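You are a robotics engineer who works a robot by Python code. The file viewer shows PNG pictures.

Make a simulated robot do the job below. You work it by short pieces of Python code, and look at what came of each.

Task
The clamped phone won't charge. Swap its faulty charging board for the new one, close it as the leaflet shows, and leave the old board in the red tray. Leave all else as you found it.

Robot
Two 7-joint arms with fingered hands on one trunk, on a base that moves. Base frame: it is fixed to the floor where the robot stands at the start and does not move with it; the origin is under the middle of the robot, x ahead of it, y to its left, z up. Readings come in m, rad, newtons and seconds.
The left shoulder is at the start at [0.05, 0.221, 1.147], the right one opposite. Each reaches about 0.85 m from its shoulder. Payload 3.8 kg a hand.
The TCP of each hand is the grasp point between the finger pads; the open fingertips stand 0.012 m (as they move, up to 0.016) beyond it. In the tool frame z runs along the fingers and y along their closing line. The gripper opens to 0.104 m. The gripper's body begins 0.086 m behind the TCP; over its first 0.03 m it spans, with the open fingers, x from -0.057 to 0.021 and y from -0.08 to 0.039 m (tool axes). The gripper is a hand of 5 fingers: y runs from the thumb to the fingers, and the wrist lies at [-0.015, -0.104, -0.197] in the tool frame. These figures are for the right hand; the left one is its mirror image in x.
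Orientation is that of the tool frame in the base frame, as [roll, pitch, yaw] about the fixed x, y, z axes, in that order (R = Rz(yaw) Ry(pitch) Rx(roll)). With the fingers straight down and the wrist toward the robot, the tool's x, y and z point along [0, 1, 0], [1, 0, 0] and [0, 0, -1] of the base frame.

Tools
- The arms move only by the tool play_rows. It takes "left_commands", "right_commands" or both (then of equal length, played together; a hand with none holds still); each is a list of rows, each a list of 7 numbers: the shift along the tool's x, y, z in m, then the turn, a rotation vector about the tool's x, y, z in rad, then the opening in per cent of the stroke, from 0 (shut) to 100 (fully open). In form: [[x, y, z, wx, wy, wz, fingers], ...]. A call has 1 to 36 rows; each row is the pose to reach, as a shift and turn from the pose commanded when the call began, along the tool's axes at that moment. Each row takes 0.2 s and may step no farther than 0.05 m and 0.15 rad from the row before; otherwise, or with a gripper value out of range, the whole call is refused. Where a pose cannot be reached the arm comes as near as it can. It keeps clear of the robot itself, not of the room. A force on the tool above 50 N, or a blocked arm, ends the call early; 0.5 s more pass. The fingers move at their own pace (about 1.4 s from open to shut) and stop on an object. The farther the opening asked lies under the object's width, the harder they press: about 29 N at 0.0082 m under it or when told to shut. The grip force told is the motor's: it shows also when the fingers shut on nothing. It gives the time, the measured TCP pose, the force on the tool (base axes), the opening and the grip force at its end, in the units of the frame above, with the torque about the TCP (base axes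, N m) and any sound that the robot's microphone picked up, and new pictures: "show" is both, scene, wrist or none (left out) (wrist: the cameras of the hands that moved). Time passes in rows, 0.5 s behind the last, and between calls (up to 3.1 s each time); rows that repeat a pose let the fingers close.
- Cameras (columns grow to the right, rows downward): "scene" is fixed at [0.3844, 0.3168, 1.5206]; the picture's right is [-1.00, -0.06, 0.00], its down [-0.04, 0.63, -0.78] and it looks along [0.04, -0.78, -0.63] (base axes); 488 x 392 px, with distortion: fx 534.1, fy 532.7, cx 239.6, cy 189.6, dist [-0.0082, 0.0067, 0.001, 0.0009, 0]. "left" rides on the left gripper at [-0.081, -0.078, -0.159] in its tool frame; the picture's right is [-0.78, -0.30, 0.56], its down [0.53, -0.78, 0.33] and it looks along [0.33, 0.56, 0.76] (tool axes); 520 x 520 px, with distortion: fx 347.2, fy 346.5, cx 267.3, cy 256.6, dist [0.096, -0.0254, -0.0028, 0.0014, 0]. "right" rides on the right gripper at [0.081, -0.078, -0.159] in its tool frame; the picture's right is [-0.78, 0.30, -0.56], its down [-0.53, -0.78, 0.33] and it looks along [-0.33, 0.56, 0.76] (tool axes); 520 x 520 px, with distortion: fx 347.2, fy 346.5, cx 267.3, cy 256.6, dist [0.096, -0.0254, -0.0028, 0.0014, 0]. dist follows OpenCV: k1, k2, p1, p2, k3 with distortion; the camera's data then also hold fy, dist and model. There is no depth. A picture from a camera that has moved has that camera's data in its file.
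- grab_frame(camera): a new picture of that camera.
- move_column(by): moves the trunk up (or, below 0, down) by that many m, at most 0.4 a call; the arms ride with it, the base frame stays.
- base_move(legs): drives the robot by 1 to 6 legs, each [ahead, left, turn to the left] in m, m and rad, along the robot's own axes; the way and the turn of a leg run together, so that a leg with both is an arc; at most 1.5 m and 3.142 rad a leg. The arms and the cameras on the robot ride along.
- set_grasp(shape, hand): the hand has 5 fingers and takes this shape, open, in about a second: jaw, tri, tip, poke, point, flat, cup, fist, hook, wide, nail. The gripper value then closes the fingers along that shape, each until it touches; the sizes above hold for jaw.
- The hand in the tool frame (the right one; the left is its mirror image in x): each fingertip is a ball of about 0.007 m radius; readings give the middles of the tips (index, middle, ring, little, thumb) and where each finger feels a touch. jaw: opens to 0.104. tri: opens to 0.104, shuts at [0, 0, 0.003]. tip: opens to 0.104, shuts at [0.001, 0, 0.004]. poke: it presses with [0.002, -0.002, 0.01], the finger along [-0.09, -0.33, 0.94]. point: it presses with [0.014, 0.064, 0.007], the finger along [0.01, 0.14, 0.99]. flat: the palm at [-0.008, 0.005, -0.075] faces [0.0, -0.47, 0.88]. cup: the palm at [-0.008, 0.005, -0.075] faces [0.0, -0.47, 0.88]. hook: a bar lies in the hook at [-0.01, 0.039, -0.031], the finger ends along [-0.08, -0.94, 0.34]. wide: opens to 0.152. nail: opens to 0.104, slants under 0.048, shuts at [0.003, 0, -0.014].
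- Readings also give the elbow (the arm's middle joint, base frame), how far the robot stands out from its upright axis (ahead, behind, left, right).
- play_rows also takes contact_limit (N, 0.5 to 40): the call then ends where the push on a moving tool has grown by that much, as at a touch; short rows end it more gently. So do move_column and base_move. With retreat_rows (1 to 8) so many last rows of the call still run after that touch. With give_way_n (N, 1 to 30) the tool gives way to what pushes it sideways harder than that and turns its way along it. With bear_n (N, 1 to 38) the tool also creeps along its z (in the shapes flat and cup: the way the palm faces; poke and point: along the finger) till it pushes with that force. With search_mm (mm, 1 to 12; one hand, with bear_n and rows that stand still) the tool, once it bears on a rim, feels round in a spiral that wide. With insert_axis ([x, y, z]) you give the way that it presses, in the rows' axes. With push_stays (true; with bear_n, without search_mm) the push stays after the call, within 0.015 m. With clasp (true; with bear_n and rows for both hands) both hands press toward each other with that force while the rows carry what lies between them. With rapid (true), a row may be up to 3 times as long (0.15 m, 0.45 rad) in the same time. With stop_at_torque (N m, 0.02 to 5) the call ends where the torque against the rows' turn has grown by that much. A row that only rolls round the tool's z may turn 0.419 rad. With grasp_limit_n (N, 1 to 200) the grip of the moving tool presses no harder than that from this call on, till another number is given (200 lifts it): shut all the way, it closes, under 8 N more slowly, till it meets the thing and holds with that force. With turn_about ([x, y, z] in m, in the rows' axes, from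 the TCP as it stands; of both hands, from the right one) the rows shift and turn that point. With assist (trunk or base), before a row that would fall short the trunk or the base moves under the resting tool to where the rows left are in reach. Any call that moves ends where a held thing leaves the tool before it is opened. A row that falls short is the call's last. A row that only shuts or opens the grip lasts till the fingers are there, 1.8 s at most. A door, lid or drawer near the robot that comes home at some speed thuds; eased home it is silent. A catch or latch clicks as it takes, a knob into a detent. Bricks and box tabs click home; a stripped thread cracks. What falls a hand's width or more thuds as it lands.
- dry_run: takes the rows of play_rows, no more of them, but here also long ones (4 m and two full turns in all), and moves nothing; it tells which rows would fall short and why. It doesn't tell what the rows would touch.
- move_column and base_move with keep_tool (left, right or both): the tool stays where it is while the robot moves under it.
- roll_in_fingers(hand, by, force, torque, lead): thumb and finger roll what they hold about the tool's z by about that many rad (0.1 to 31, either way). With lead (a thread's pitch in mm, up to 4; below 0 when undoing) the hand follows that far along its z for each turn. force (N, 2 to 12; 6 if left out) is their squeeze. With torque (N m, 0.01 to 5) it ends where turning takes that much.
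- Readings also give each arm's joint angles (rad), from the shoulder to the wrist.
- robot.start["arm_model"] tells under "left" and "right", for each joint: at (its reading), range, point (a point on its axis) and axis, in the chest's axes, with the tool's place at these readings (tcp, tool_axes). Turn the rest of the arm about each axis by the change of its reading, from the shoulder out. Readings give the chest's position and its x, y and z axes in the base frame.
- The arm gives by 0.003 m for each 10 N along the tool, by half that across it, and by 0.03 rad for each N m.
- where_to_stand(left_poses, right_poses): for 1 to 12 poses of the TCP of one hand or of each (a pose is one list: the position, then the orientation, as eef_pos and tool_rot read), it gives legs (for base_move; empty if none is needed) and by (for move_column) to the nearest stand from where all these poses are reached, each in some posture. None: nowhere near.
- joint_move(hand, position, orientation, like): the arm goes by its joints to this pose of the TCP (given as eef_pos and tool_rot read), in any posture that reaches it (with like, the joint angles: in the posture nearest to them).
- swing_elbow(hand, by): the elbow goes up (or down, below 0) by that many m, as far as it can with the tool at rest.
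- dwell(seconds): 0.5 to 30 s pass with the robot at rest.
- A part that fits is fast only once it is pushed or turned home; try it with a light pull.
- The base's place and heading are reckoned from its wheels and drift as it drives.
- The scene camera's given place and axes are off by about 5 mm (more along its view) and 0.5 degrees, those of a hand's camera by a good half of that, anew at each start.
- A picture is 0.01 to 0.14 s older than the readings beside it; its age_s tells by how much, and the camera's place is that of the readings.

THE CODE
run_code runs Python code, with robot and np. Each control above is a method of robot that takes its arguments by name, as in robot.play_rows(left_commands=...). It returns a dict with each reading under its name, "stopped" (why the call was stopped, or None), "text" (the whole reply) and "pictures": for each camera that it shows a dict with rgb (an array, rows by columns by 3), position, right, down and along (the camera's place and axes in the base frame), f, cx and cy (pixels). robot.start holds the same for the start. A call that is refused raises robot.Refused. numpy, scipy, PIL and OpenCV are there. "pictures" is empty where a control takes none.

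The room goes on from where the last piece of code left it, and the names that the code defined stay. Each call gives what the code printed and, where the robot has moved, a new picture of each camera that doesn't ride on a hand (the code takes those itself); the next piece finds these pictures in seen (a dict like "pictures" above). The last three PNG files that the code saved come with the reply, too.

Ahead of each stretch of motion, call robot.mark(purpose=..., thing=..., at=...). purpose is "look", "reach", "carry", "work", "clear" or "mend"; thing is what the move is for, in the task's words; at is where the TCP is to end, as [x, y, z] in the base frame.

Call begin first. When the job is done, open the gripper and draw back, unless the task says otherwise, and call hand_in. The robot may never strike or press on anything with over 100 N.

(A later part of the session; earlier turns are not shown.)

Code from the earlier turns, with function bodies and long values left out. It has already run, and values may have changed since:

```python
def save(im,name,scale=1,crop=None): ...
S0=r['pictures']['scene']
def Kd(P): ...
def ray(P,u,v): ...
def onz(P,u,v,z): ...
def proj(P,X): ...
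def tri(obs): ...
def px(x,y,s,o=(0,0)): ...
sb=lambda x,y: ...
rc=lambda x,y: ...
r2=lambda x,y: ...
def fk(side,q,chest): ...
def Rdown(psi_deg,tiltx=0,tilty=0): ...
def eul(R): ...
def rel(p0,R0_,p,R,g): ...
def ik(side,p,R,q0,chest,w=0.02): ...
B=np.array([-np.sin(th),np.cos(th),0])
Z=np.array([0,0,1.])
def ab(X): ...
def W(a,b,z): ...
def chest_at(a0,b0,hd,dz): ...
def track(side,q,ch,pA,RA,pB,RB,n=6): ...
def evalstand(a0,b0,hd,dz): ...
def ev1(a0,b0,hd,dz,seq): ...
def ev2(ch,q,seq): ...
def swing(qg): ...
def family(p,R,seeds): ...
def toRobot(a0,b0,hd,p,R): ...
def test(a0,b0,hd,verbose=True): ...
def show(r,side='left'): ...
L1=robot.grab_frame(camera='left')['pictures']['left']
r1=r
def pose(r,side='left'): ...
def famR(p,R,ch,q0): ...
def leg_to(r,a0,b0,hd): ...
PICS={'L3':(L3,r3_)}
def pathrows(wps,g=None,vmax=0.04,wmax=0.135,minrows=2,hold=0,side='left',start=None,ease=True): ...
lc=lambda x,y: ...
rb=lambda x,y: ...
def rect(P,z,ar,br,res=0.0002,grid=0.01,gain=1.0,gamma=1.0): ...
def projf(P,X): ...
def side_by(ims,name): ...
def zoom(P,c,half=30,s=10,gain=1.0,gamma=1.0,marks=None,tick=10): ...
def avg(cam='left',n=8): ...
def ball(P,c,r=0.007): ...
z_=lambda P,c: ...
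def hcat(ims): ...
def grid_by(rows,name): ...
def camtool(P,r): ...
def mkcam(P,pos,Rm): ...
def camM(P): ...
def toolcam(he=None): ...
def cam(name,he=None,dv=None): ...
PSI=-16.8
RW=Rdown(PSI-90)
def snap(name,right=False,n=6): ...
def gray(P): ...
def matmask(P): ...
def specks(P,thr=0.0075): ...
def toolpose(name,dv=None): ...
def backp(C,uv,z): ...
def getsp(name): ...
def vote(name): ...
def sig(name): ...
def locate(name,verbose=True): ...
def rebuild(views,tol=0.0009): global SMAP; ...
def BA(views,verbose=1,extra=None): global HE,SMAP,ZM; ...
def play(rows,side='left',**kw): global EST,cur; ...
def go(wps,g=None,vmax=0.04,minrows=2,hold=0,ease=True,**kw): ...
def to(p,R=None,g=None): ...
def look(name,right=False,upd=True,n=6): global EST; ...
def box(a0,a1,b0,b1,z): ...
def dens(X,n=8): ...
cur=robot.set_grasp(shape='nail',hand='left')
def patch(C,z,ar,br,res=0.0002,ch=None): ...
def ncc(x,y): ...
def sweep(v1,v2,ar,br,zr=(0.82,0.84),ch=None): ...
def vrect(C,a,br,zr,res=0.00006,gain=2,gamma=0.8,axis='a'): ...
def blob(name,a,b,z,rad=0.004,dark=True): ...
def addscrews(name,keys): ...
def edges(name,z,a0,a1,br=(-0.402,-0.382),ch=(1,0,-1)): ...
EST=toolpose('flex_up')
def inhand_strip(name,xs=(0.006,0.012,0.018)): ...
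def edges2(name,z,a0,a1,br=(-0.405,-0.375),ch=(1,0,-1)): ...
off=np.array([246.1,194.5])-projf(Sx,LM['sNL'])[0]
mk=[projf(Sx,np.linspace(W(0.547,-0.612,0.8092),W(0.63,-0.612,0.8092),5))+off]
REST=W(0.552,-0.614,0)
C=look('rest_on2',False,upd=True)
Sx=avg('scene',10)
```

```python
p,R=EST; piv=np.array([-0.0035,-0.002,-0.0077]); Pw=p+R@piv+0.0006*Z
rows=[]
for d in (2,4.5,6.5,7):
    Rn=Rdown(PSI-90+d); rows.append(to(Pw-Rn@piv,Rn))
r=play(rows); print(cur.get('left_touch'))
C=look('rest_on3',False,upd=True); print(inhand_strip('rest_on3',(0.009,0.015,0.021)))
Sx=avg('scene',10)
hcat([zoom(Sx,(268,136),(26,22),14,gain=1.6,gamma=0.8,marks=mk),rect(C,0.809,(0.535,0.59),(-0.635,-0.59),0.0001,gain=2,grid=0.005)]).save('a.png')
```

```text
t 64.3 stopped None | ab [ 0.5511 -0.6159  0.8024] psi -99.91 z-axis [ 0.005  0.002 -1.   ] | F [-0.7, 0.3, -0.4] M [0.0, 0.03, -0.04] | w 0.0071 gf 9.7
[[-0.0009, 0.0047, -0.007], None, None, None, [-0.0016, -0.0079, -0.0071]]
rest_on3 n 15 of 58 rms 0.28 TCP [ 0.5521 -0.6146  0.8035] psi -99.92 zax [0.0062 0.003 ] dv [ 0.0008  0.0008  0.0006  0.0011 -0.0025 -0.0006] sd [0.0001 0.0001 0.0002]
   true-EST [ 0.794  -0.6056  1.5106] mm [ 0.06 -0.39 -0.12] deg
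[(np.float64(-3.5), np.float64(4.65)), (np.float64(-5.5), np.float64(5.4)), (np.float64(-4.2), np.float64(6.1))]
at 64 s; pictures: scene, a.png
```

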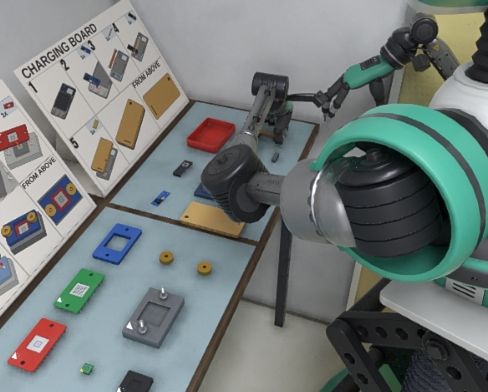

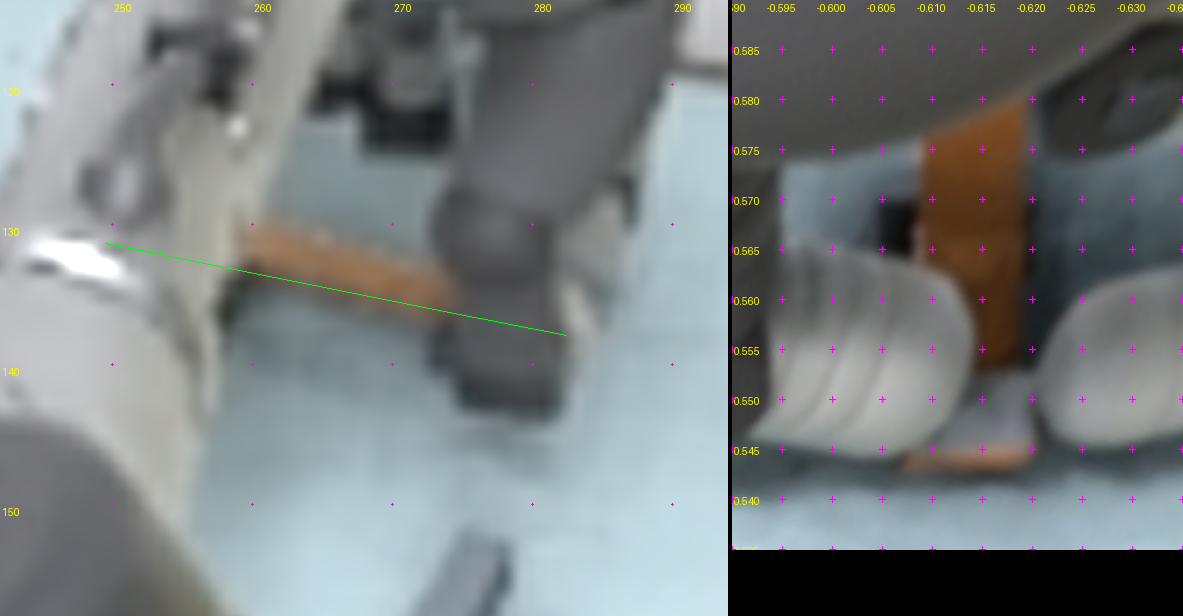

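```python
p,R=EST; p=p-0.0015*Z
robot.mark(purpose='clear',thing='flex cable, left on the rests',at=list(p+0.03*Z))
play([to(p,R,0),to(p,R,10),to(p,R,15),to(p+0.002*Z,R,16),to(p+0.012*Z,R,16),to(p+0.025*Z+0.003*B,R,16),to(p+0.04*Z+0.012*B,R,16)])
C=look('rest_left',True); save(C,'l.png',2)
Sx=avg('scene',10)
hcat([zoom(Sx,(268,136),(26,22),14,gain=1.6,gamma=0.8,marks=mk),rect(C,0.809,(0.535,0.645),(-0.635,-0.59),0.00015,gain=2,grid=0.005)]).save('a.png')
```

```text
t 66.4 stopped None | ab [ 0.5521 -0.6039  0.8426] psi -99.91 z-axis [ 0.005  0.    -1.   ] | F [0.4, 0.4, -0.6] M [0.01, -0.03, 0.03] | w 0.0169 gf 0.0
rest_left n 21 of 55 rms 0.22 TCP [ 0.5516 -0.6032  0.8429] psi -99.90 zax [0.0058 0.0008] dv [-0.0003  0.0008 -0.0001  0.0014 -0.0006  0.0002] sd [0.0001 0.0001 0.0001]
   true-EST [-0.4418 -0.597   0.9334] mm [-0.12  0.06  0.02] deg
at 66 s; pictures: scene, l.png, a.png
```

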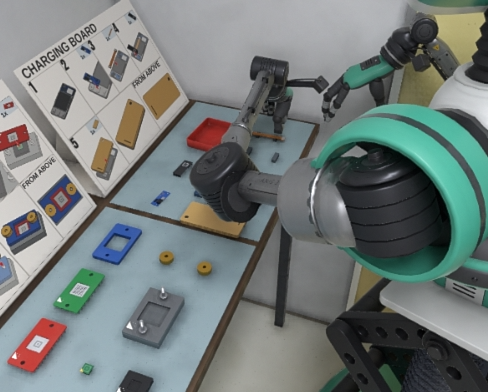

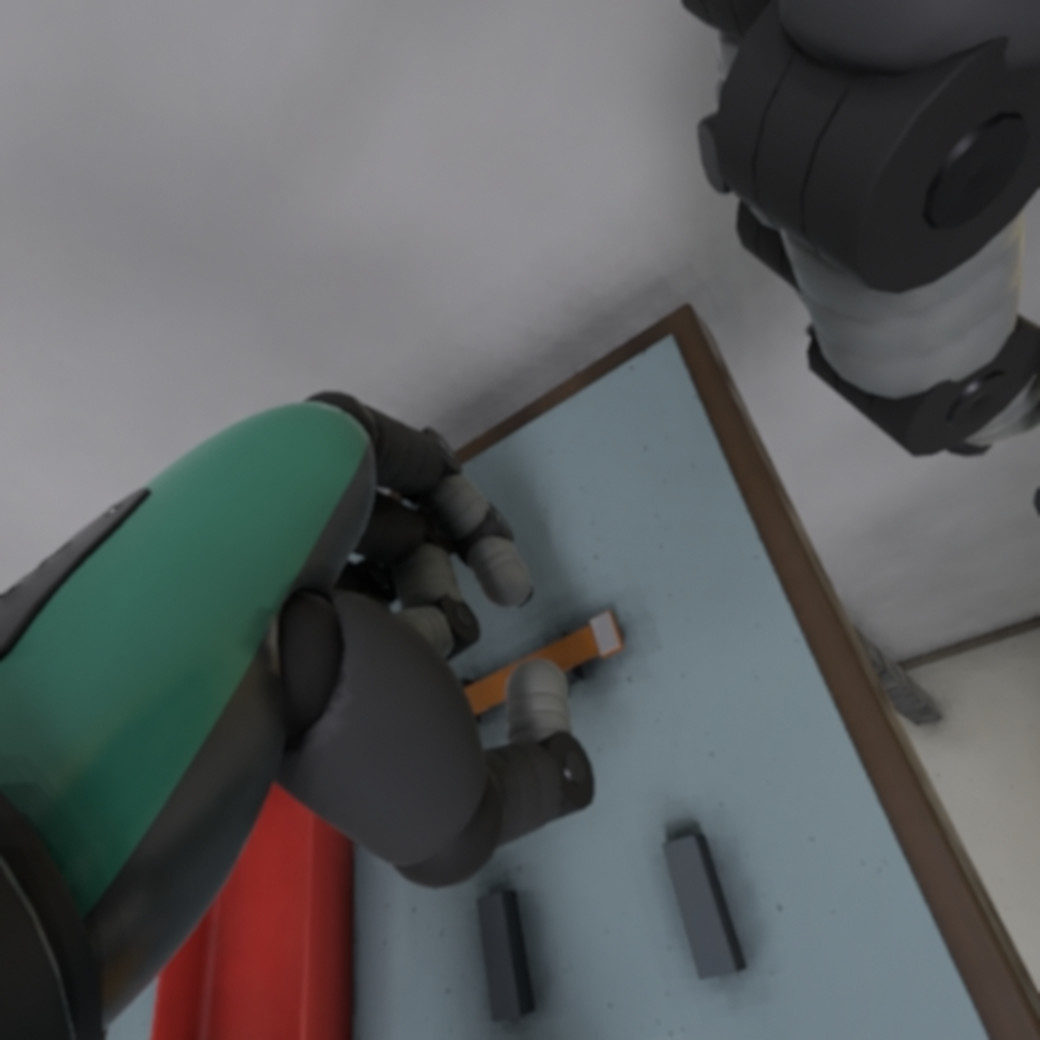

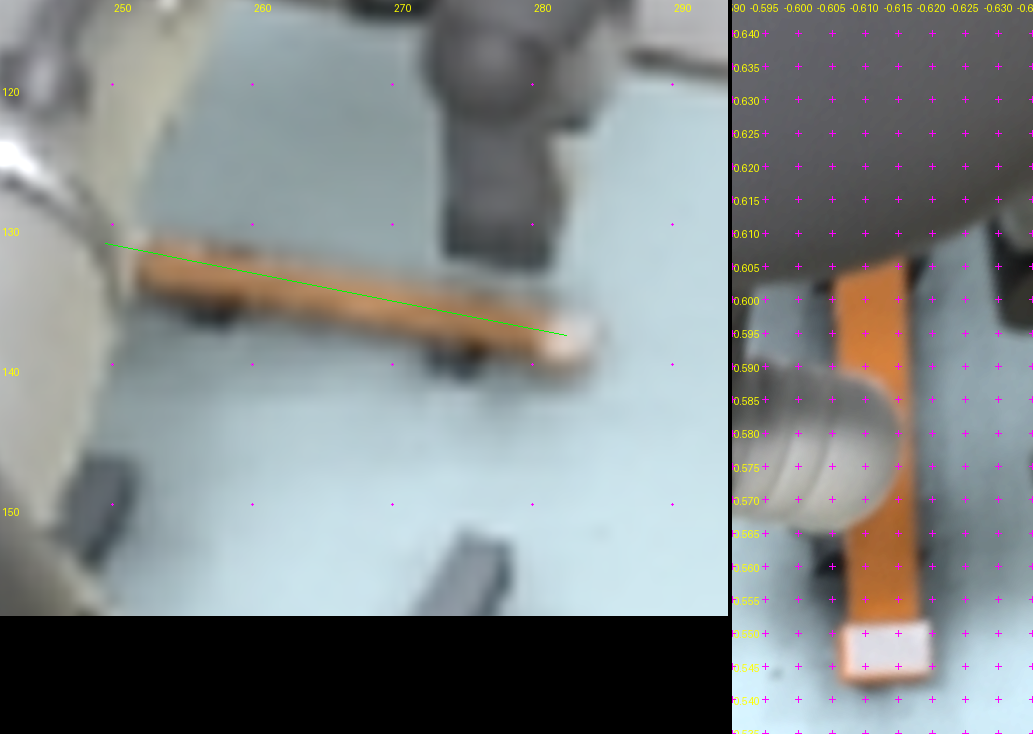

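```python
locate('rest_preR')
grid_by([[rect(cam(k),0.8287,(0.526,0.562),(-0.438,-0.368),0.0001,gain=1.3,gamma=0.8,grid=0.005) for k in ks] for ks in (('flex_hover','plug_up2'),('flex_pre','rest_preR'))]+[[rect(cam(k),0.802,(0.705,0.741),(-0.355,-0.285),0.0001,gain=1.3,gamma=0.8,grid=0.005) for k in ('L3','spk_park_pre')]],'a.png')
PICS['L1']=(L1,r1); 
rect(cam('L1'),0.802,(0.703,0.739),(-0.353,-0.283),0.00007,gain=1.5,gamma=0.8,grid=0.005).save('b.png')
for n,ar,br,ch in (('boardR',(0.544,0.551),(-0.426,-0.412),(1,1,-1)),('port',(0.5355,0.541),(-0.4065,-0.3995),(1,0,-1)),('frameL',(0.545,0.565),(-0.378,-0.372),None)):
    print(n,[sweep(v,'rest_preR',ar,br,ch=ch) for v in ('flex_hover','flex_pre','plug_up2')])
```

```text
rest_preR n 18 dv [ 0.0039 -0.002  -0.0014 -0.0045 -0.0021 -0.0008]
boardR [(np.float64(0.829), 0.951), (np.float64(0.829), 0.953), (np.float64(0.8286), 0.535)]
port [(np.float64(0.8303), 0.819), (np.float64(0.8303), 0.806), (np.float64(0.8304), 0.936)]
frameL [(np.float64(0.834), 0.655), (np.float64(0.8343), 0.667), (np.float64(0.82), 0.409)]
at 66 s; pictures: a.png, b.png
```

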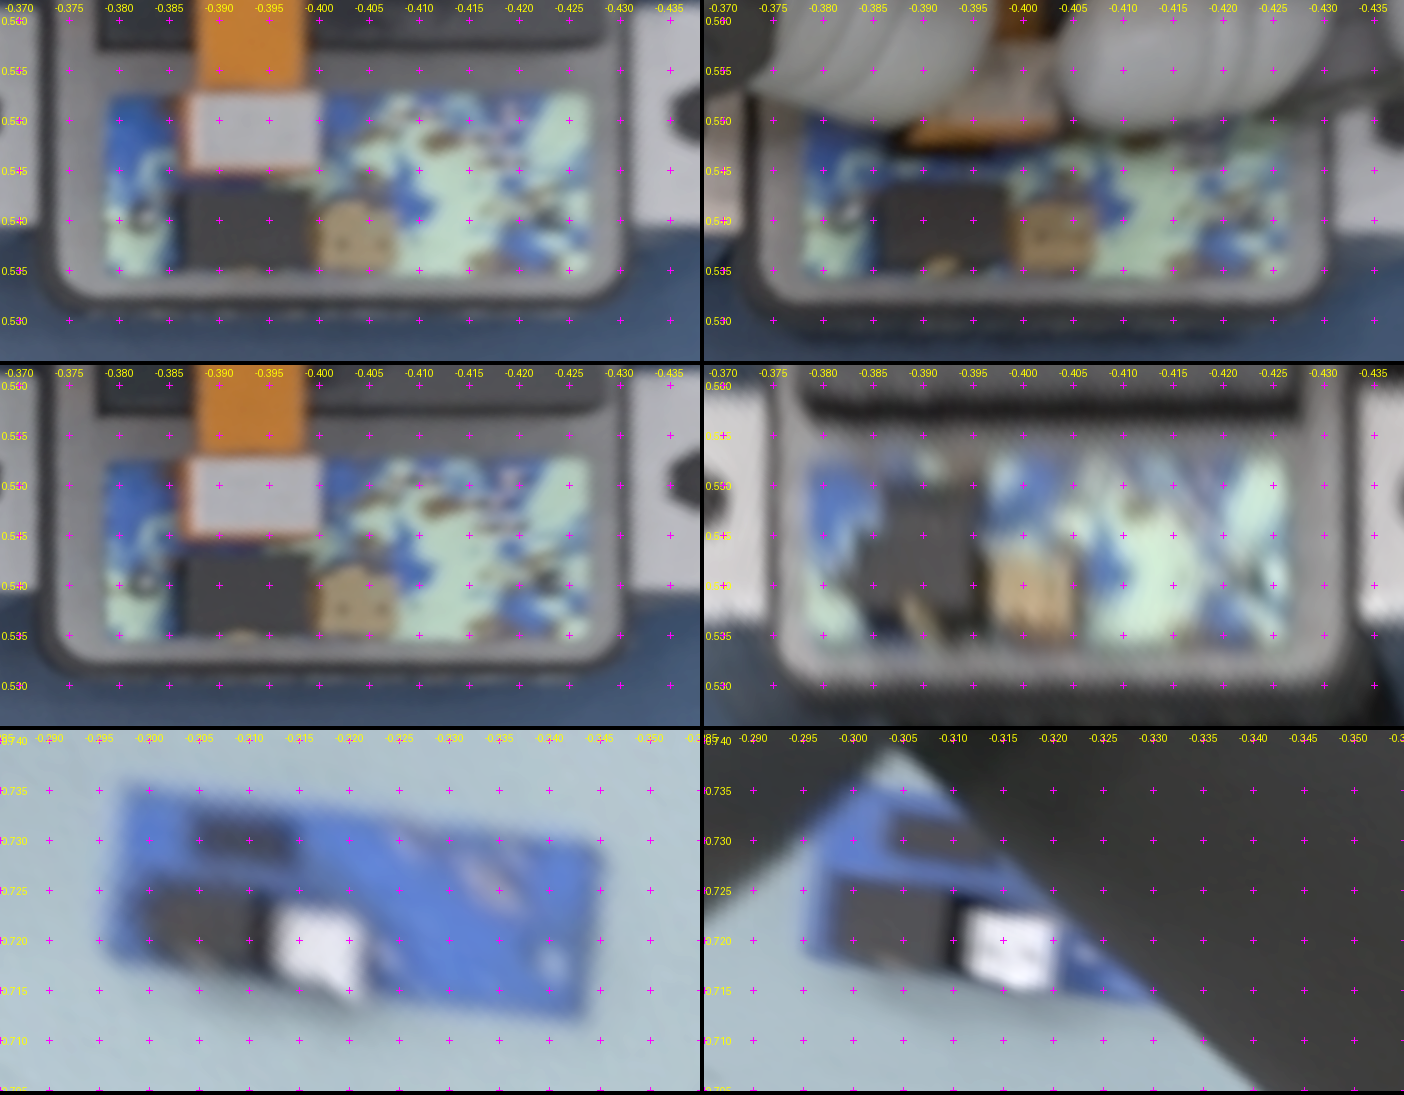

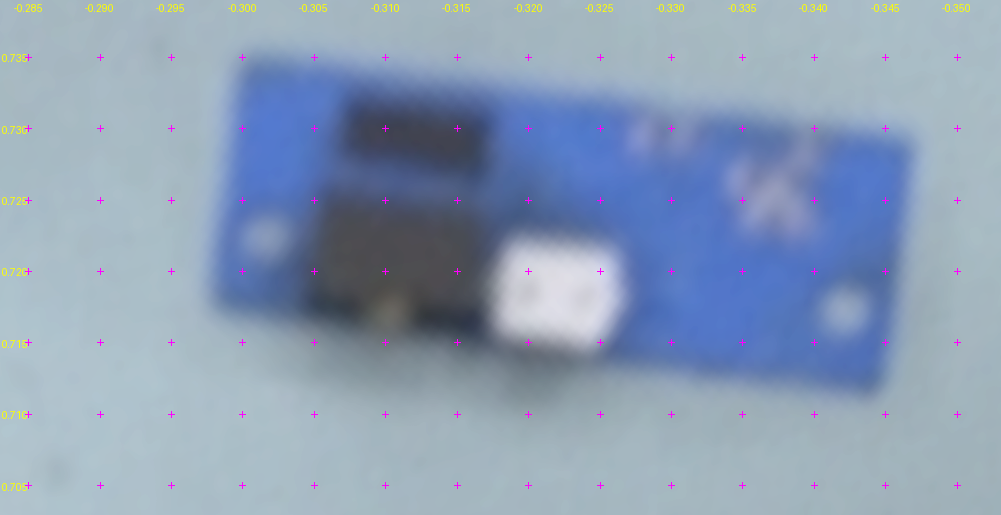

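```python
OB=W(0.5466,-0.4038,0)
robot.mark(purpose='reach',thing='faulty charging board',at=list(OB+0.821*Z))
EST=toolpose('rest_left')
go([(W(0.549,-0.56,0.853),Rdown(PSI-86)),(W(0.547,-0.42,0.85),RW),(OB+0.842*Z,RW),(OB+0.831*Z,RW)],g=44.5,vmax=0.035); print(cur['left_fingertips'])
C=look('ob_hover',True); save(C,'l.png',2)
hcat([zoom(C,(275,315),(60,75),6,gain=1.6,gamma=0.8),zoom(cam('ob_hoverR'),(165,65),(48,50),9,gain=1.6,gamma=0.8)]).save('a.png')
```

```text
t 68.6 stopped None | ab [ 0.5477 -0.4017  0.8296] psi -107.07 z-axis [-0.003  0.003 -1.   ] | F [0.0, -0.3, 0.6] M [0.0, -0.02, 0.0] | w 0.047 gf 0.0
[[-0.0009, 0.0301, -0.0133], [0.0091, -0.0044, -0.0472], [0.0251, -0.0075, -0.0549], [0.0358, -0.0085, -0.0623], [-0.0004, -0.0314, -0.0134]]
ob_hover n 41 of 71 rms 0.16 TCP [ 0.5474 -0.402   0.8298] psi -106.95 zax [-0.0045  0.0032] dv [-0.0004 -0.0005  0.0003  0.0005  0.0002  0.0019] sd [0.     0.     0.0001]
   true-EST [ 0.7948  1.7699 -1.2256] mm [ 0.25  0.19 -0.15] deg
at 69 s; pictures: scene, l.png, a.png
```

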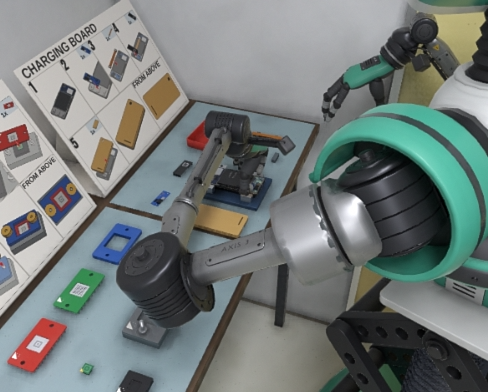

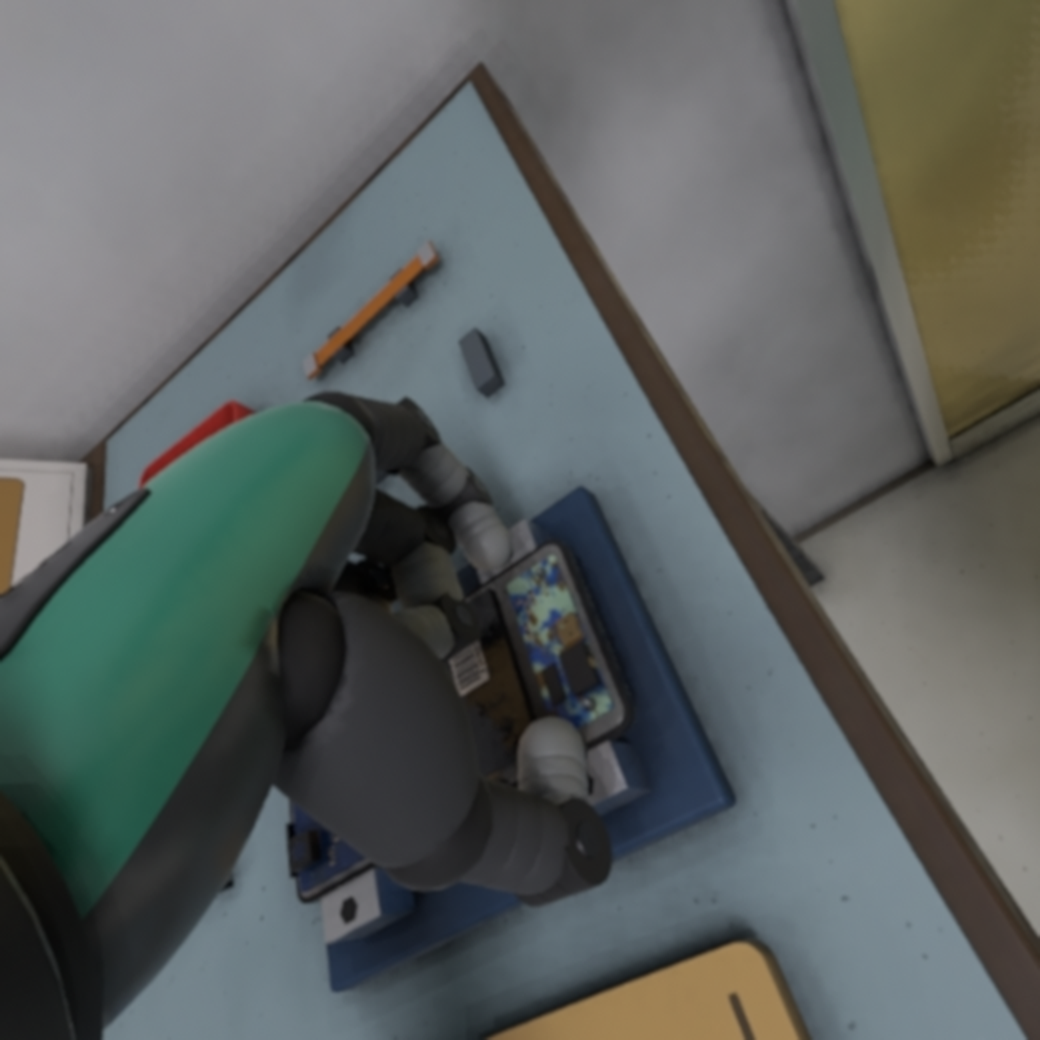

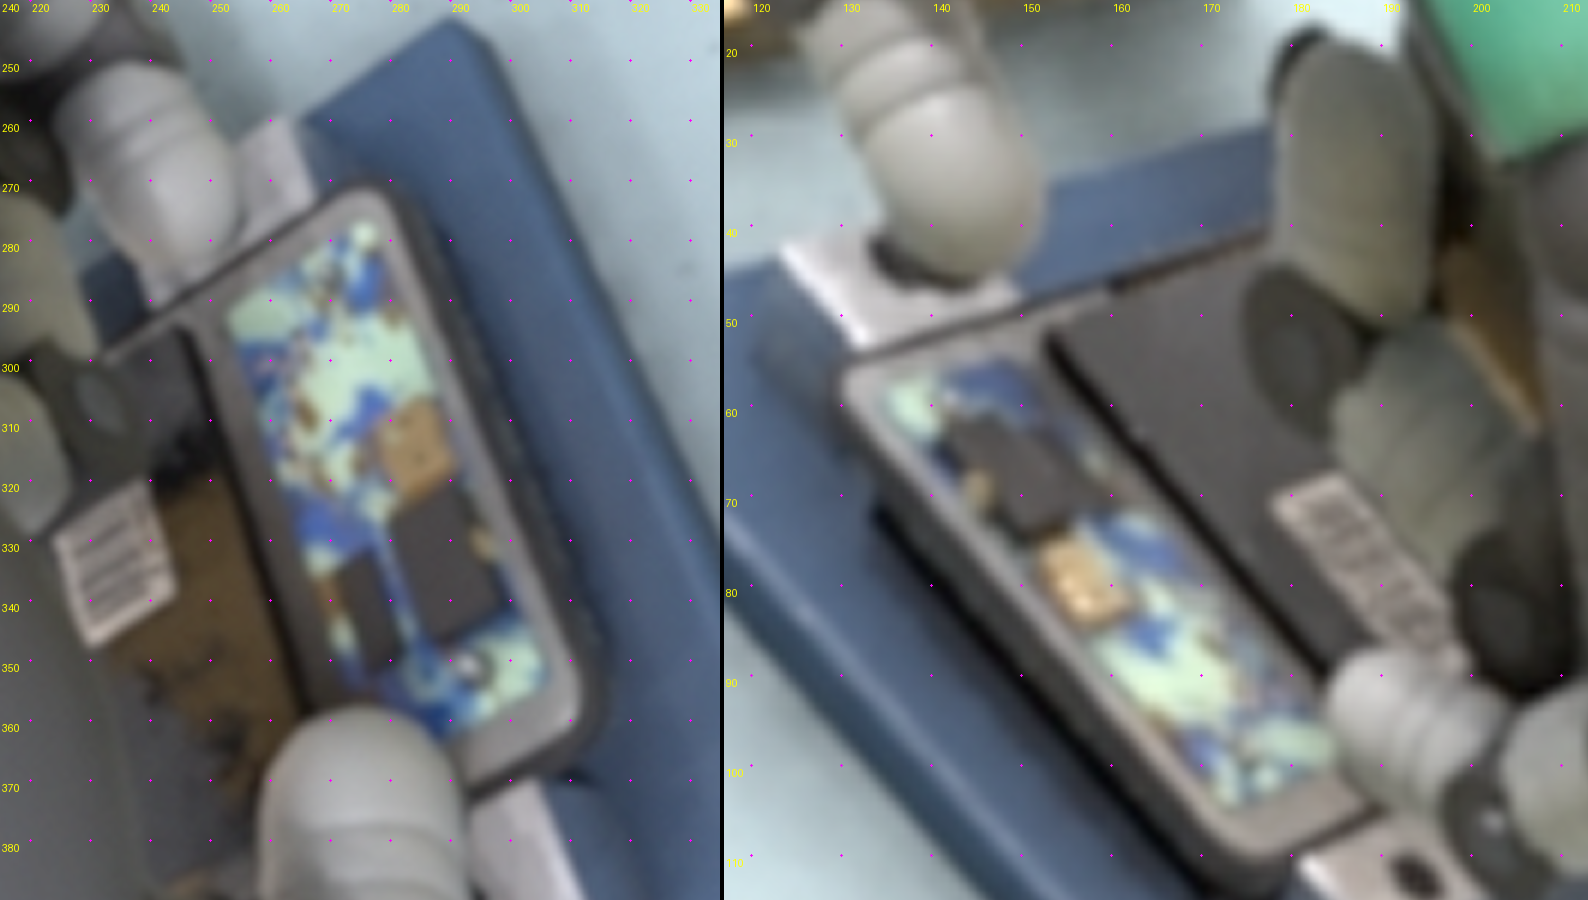

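```python
OB=W(0.544,-0.4036,0)
play([to(OB+z*Z,RW) for z in (0.828,0.826)])
C=look('ob_pre',True)
r=play([to(OB+z*Z,RW) for z in (0.8245,0.823,0.822,0.821,0.820,0.819,0.818,0.817)],contact_limit=2.5); print(cur['left_fingertips'],cur.get('left_touch'))
C=look('ob_touch',True,upd=True)
hcat([zoom(C,(265,320),(55,75),6,gain=1.6,gamma=0.8),zoom(cam('ob_touchR'),(160,75),(48,50),9,gain=1.6,gamma=0.8)]).save('a.png')
```

```text
t 69.2 stopped None | ab [ 0.5439 -0.4039  0.8257] psi -106.96 z-axis [-0.003  0.005 -1.   ] | F [0.6, 0.4, -0.1] M [-0.01, 0.02, 0.0] | w 0.047 gf 0.1
ob_pre n 41 of 70 rms 0.13 TCP [ 0.5437 -0.4037  0.8261] psi -106.92 zax [-0.0039  0.0038] dv [-0.0001  0.0008  0.0003  0.0005  0.0004  0.0004] sd [0.     0.     0.0001]
   true-EST [-0.2601 -0.0632  0.1209] mm [ 0.27  0.15 -0.12] deg
t 71.0 stopped stopped in row 6 (left hand): the force on the tool changed by as much as was asked; the commanded pose now lies on the row's line, as far along as the tool got | ab [ 0.5445 -0.4039  0.821 ] psi -106.44 z-axis [ 0.01   0.001 -1.   ] | F [-0.4, -0.1, 0.2] M [-0.01, -0.01, 0.01] | w 0.0463 gf 0.0
    ["stopped in row 6 (left hand): the force on the tool changed by as much as was asked; the commanded pose now lies on the row's line, as far along as the tool got"]
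[[-0.0007, 0.0312, -0.0144], [0.0091, -0.0044, -0.0472], [0.0251, -0.0075, -0.0549], [0.0358, -0.0085, -0.0623], [-0.0009, -0.0316, -0.0144]] None
ob_touch n 41 of 75 rms 0.18 TCP [ 0.5452 -0.4039  0.8218] psi -106.43 zax [ 0.0075 -0.0012] dv [ 0.0008 -0.0006  0.0005 -0.0002  0.0011 -0.0004] sd [0.     0.     0.0001]
   true-EST [ 0.7791 -0.0715  0.7592] mm [-0.06  0.16  0.01] deg
at 71 s; pictures: scene, a.png
```

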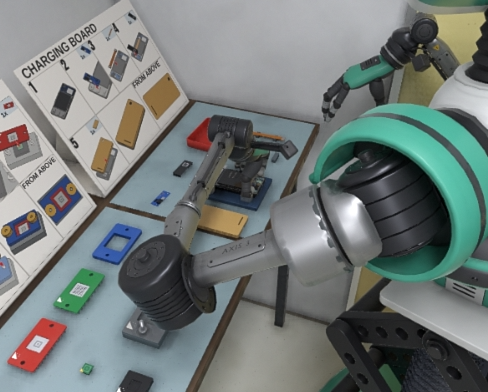

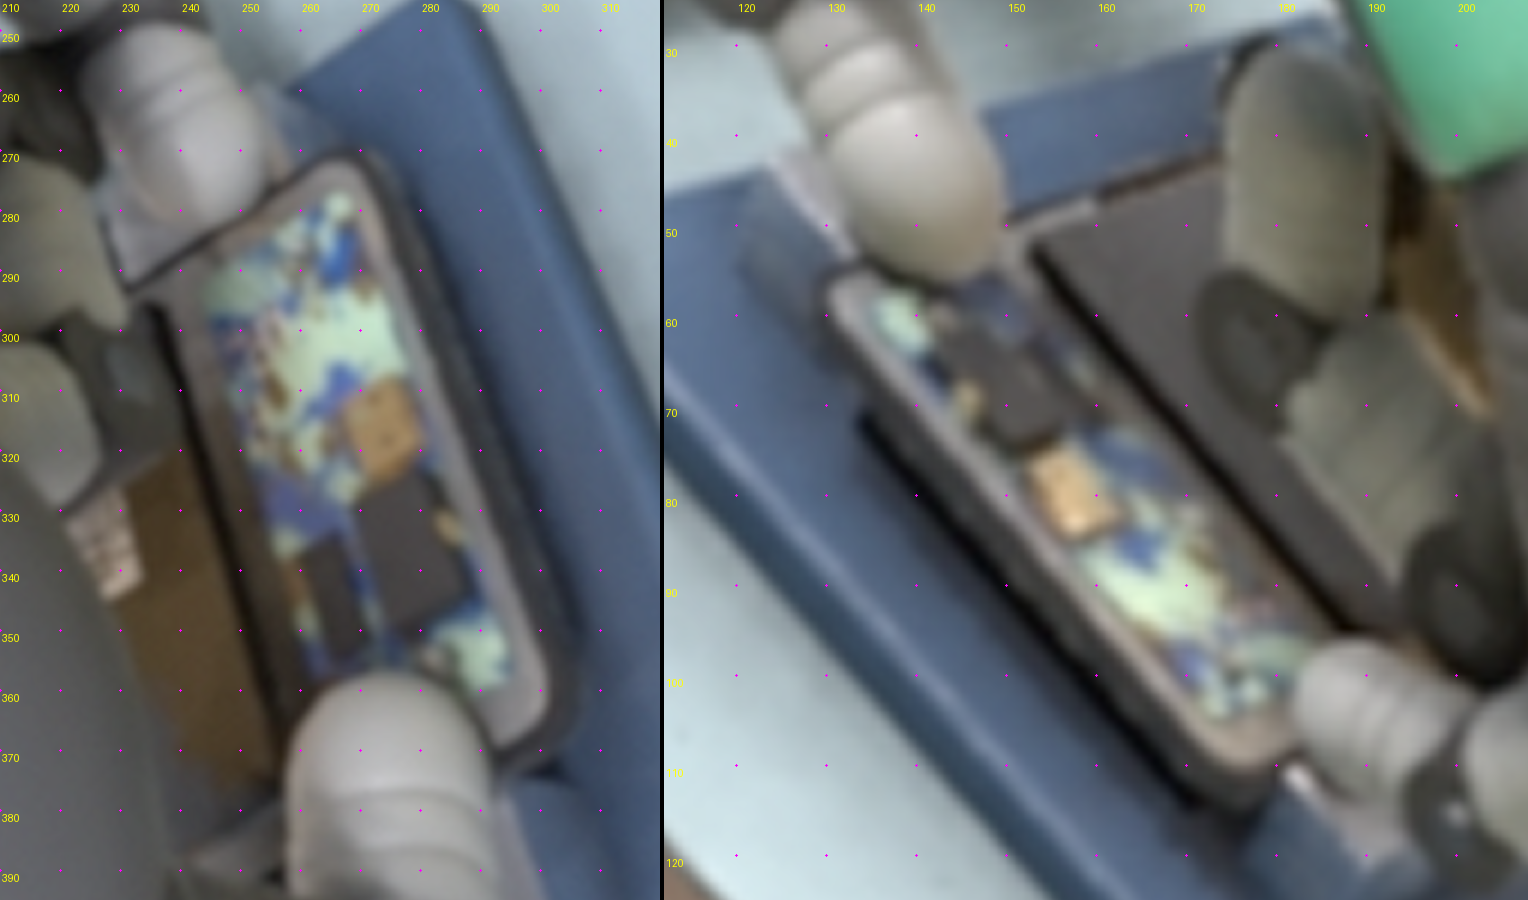

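```python
r=play([[0,0,0,0,0,0,41.3]]*4+[[0,0,0,0,0,0,0]]*3,bear_n=2.5,grasp_limit_n=12); print(cur['left_fingertips'],cur.get('left_touch'),cur.get('left_mean force'))
C=look('ob_grip',True,upd=True)
hcat([zoom(C,(265,320),(55,75),6,gain=1.6,gamma=0.8),zoom(cam('ob_gripR'),(160,75),(48,50),9,gain=1.6,gamma=0.8)]).save('a.png')
```

```text
t 73.0 stopped None | ab [ 0.5449 -0.4037  0.8211] psi -106.50 z-axis [ 0.01  -0.002 -1.   ] | F [1.7, 1.7, 4.0] M [0.01, 0.01, -0.03] | w 0.0419 gf 11.7
[[-0.0006, 0.0277, -0.0145], [0.0088, -0.0037, -0.0533], [0.0248, -0.0071, -0.0616], [0.0359, -0.0085, -0.0673], [-0.0015, -0.0287, -0.0144]] [[0.0015, 0.0242, -0.0069], None, None, None, [0.0013, -0.0242, -0.0076]] [1.14, 1.57, 2.61]
ob_grip n 39 of 70 rms 0.16 TCP [ 0.5452 -0.4032  0.8219] psi -106.49 zax [ 0.0077 -0.003 ] dv [ 0.0002 -0.0001  0.0004 -0.0006  0.0007 -0.0009] sd [0.     0.     0.0001]
   true-EST [0.2619 0.5547 0.7505] mm [-0.04  0.15  0.02] deg
at 73 s; pictures: scene, a.png
```

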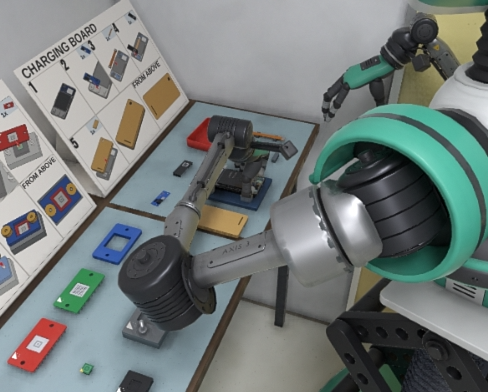

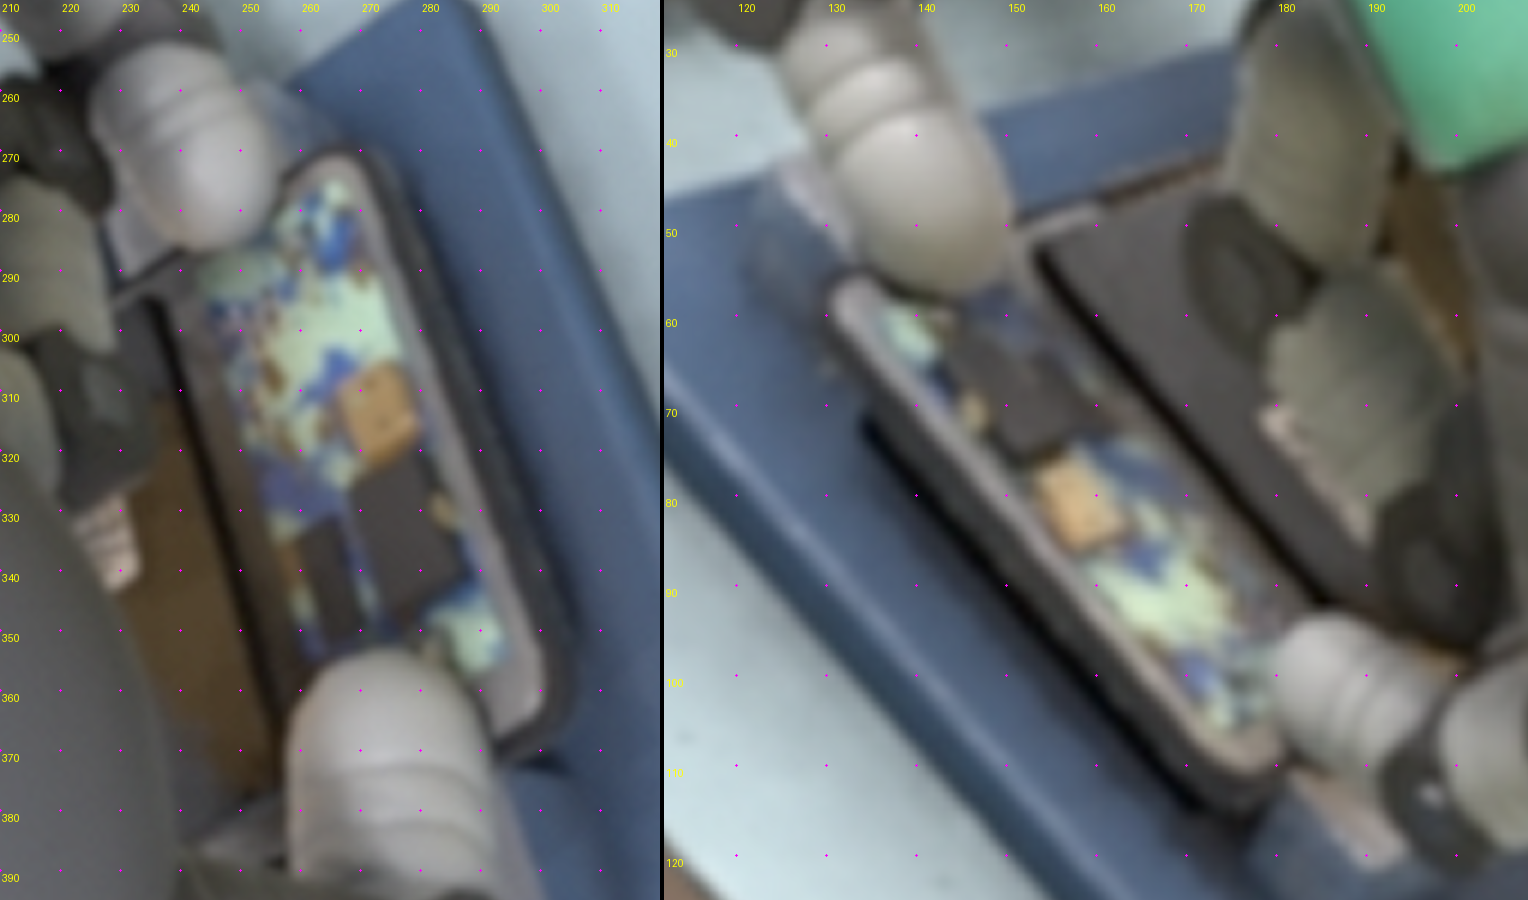

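```python
G=EST[0].copy(); OB_GRIP=toolpose('ob_grip')
robot.mark(purpose='work',thing='faulty charging board: pull it off its pins',at=list(G+0.008*Z))
r=play([to(G+dz*Z,RW,0) for dz in (0.001,0.002,0.003,0.004,0.0055,0.008)],contact_limit=20); print(cur['left_fingertips'],cur.get('left_touch'))
C=look('ob_up',True,upd=True)
hcat([zoom(C,(265,320),(55,75),6,gain=1.6,gamma=0.8),zoom(cam('ob_upR'),(160,75),(48,50),9,gain=1.6,gamma=0.8)]).save('a.png')
```

```text
t 74.9 stopped stopped in row 6 (left hand): the held thing left the tool; the commanded pose is now the measured one | ab [ 0.5464 -0.3972  0.8271] psi -106.73 z-axis [-0.006  0.005 -1.   ] | F [6.1, 11.6, 1.4] M [-0.05, 0.05, -0.03] | w 0.0255 gf 12.1
    ['stopped in row 6 (left hand): the held thing left the tool; the commanded pose is now the measured one']
[[-0.0032, 0.0162, -0.0161], [0.0087, -0.0034, -0.0584], [0.0243, -0.0039, -0.0653], [0.037, -0.0062, -0.0705], [-0.0011, -0.0237, -0.014]] [None, None, None, None, [0.0021, -0.0172, -0.0077]]
ob_up n 41 of 62 rms 0.13 TCP [ 0.5465 -0.3969  0.8272] psi -106.71 zax [-0.0041  0.0045] dv [ 0.0001 -0.0003  0.0002 -0.0004 -0.0011  0.0001] sd [0.     0.     0.0001]
   true-EST [0.1193 0.2726 0.0933] mm [-0.04 -0.1   0.03] deg
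at 75 s; pictures: scene, a.png
```

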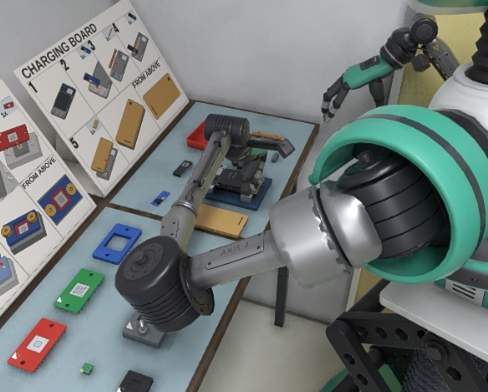

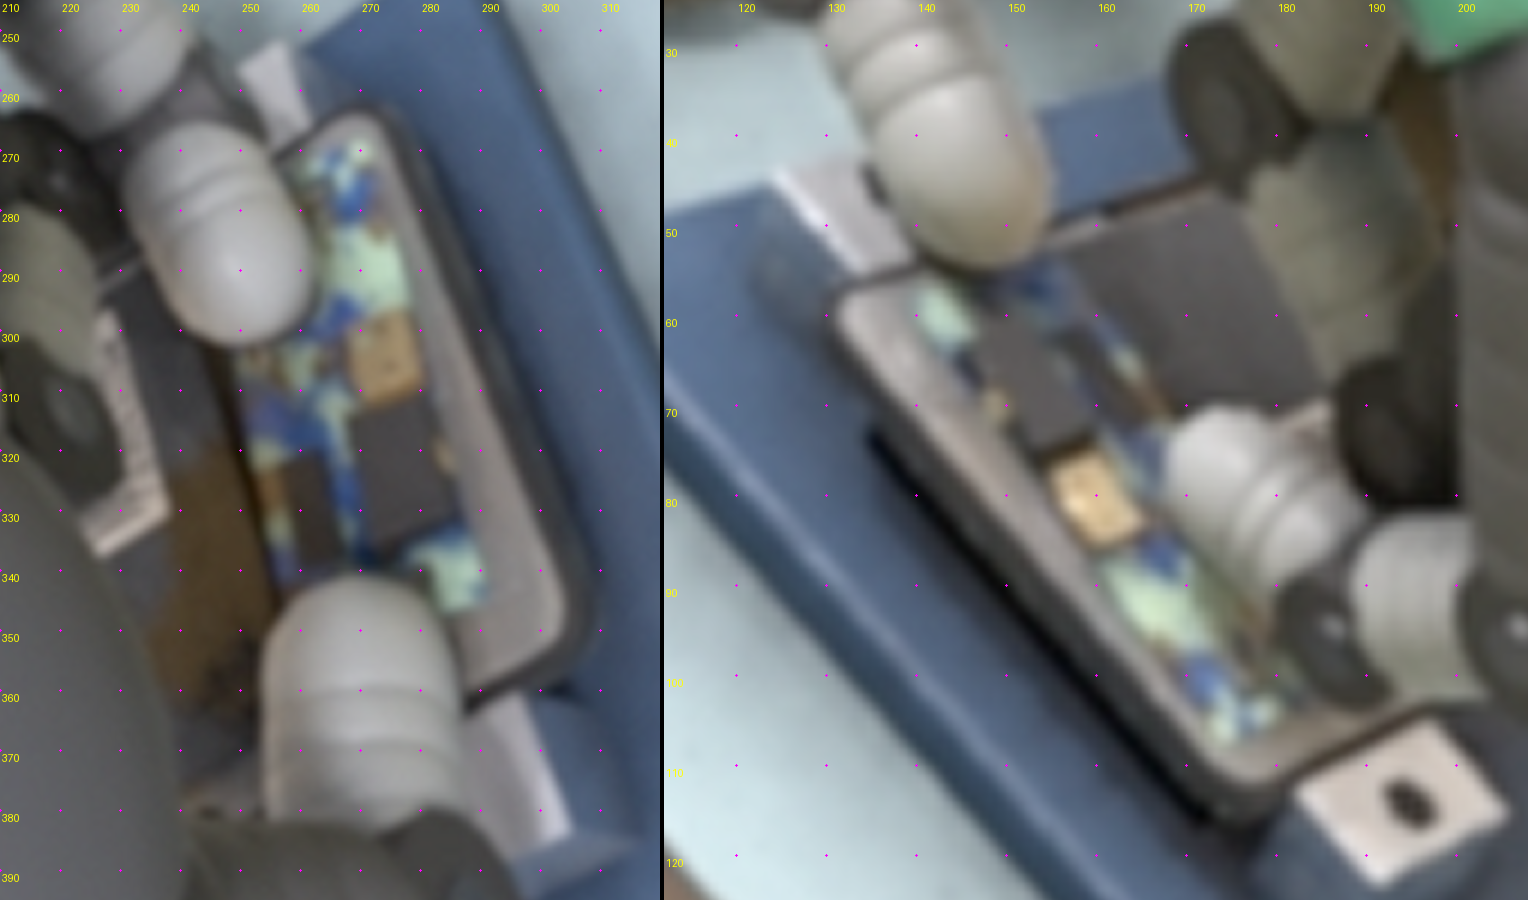

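```python
p,R=EST
robot.mark(purpose='mend',thing='faulty charging board: let it settle after one nail slid off',at=list(p))
r=play([to(p-0.001*Z,R,34),to(p-0.001*Z,R,42),to(p-0.001*Z,R,42),to(p,R,42)]); print(cur['left_fingertips'],cur.get('left_touch'))
C=look('ob_rel',True,upd=True)
hcat([zoom(C,(270,315),(55,75),6,gain=1.6,gamma=0.8),zoom(cam('ob_relR'),(160,75),(48,50),9,gain=1.6,gamma=0.8)]).save('a.png')
grid_by([[rect(cam(k),0.8287,(0.526,0.562),(-0.438,-0.368),0.0001,gain=1.3,gamma=0.8,grid=0.005) for k in ks] for ks in (('ob_rel','ob_relR'),('ob_hover','ob_hoverR'))],'b.png')
```

```text
t 77.5 stopped None | ab [ 0.5454 -0.4017  0.8265] psi -106.73 z-axis [-0.006  0.005 -1.   ] | F [0.2, -0.1, 1.0] M [-0.02, -0.01, 0.0] | w 0.0436 gf 0.1
[[-0.0013, 0.0288, -0.0149], [0.0094, -0.0035, -0.0475], [0.0248, -0.0069, -0.0558], [0.0359, -0.0082, -0.0619], [-0.0005, -0.03, -0.015]] None
ob_rel n 45 of 72 rms 0.16 TCP [ 0.5451 -0.4018  0.8275] psi -106.71 zax [-0.0049  0.0051] dv [-0.0004 -0.      0.0002  0.0014 -0.0008  0.0002] sd [0.     0.     0.0001]
   true-EST [-1.4025 -4.8674  0.3222] mm [ 0.04  0.03 -0.  ] deg
at 78 s; pictures: scene, a.png, b.png
```

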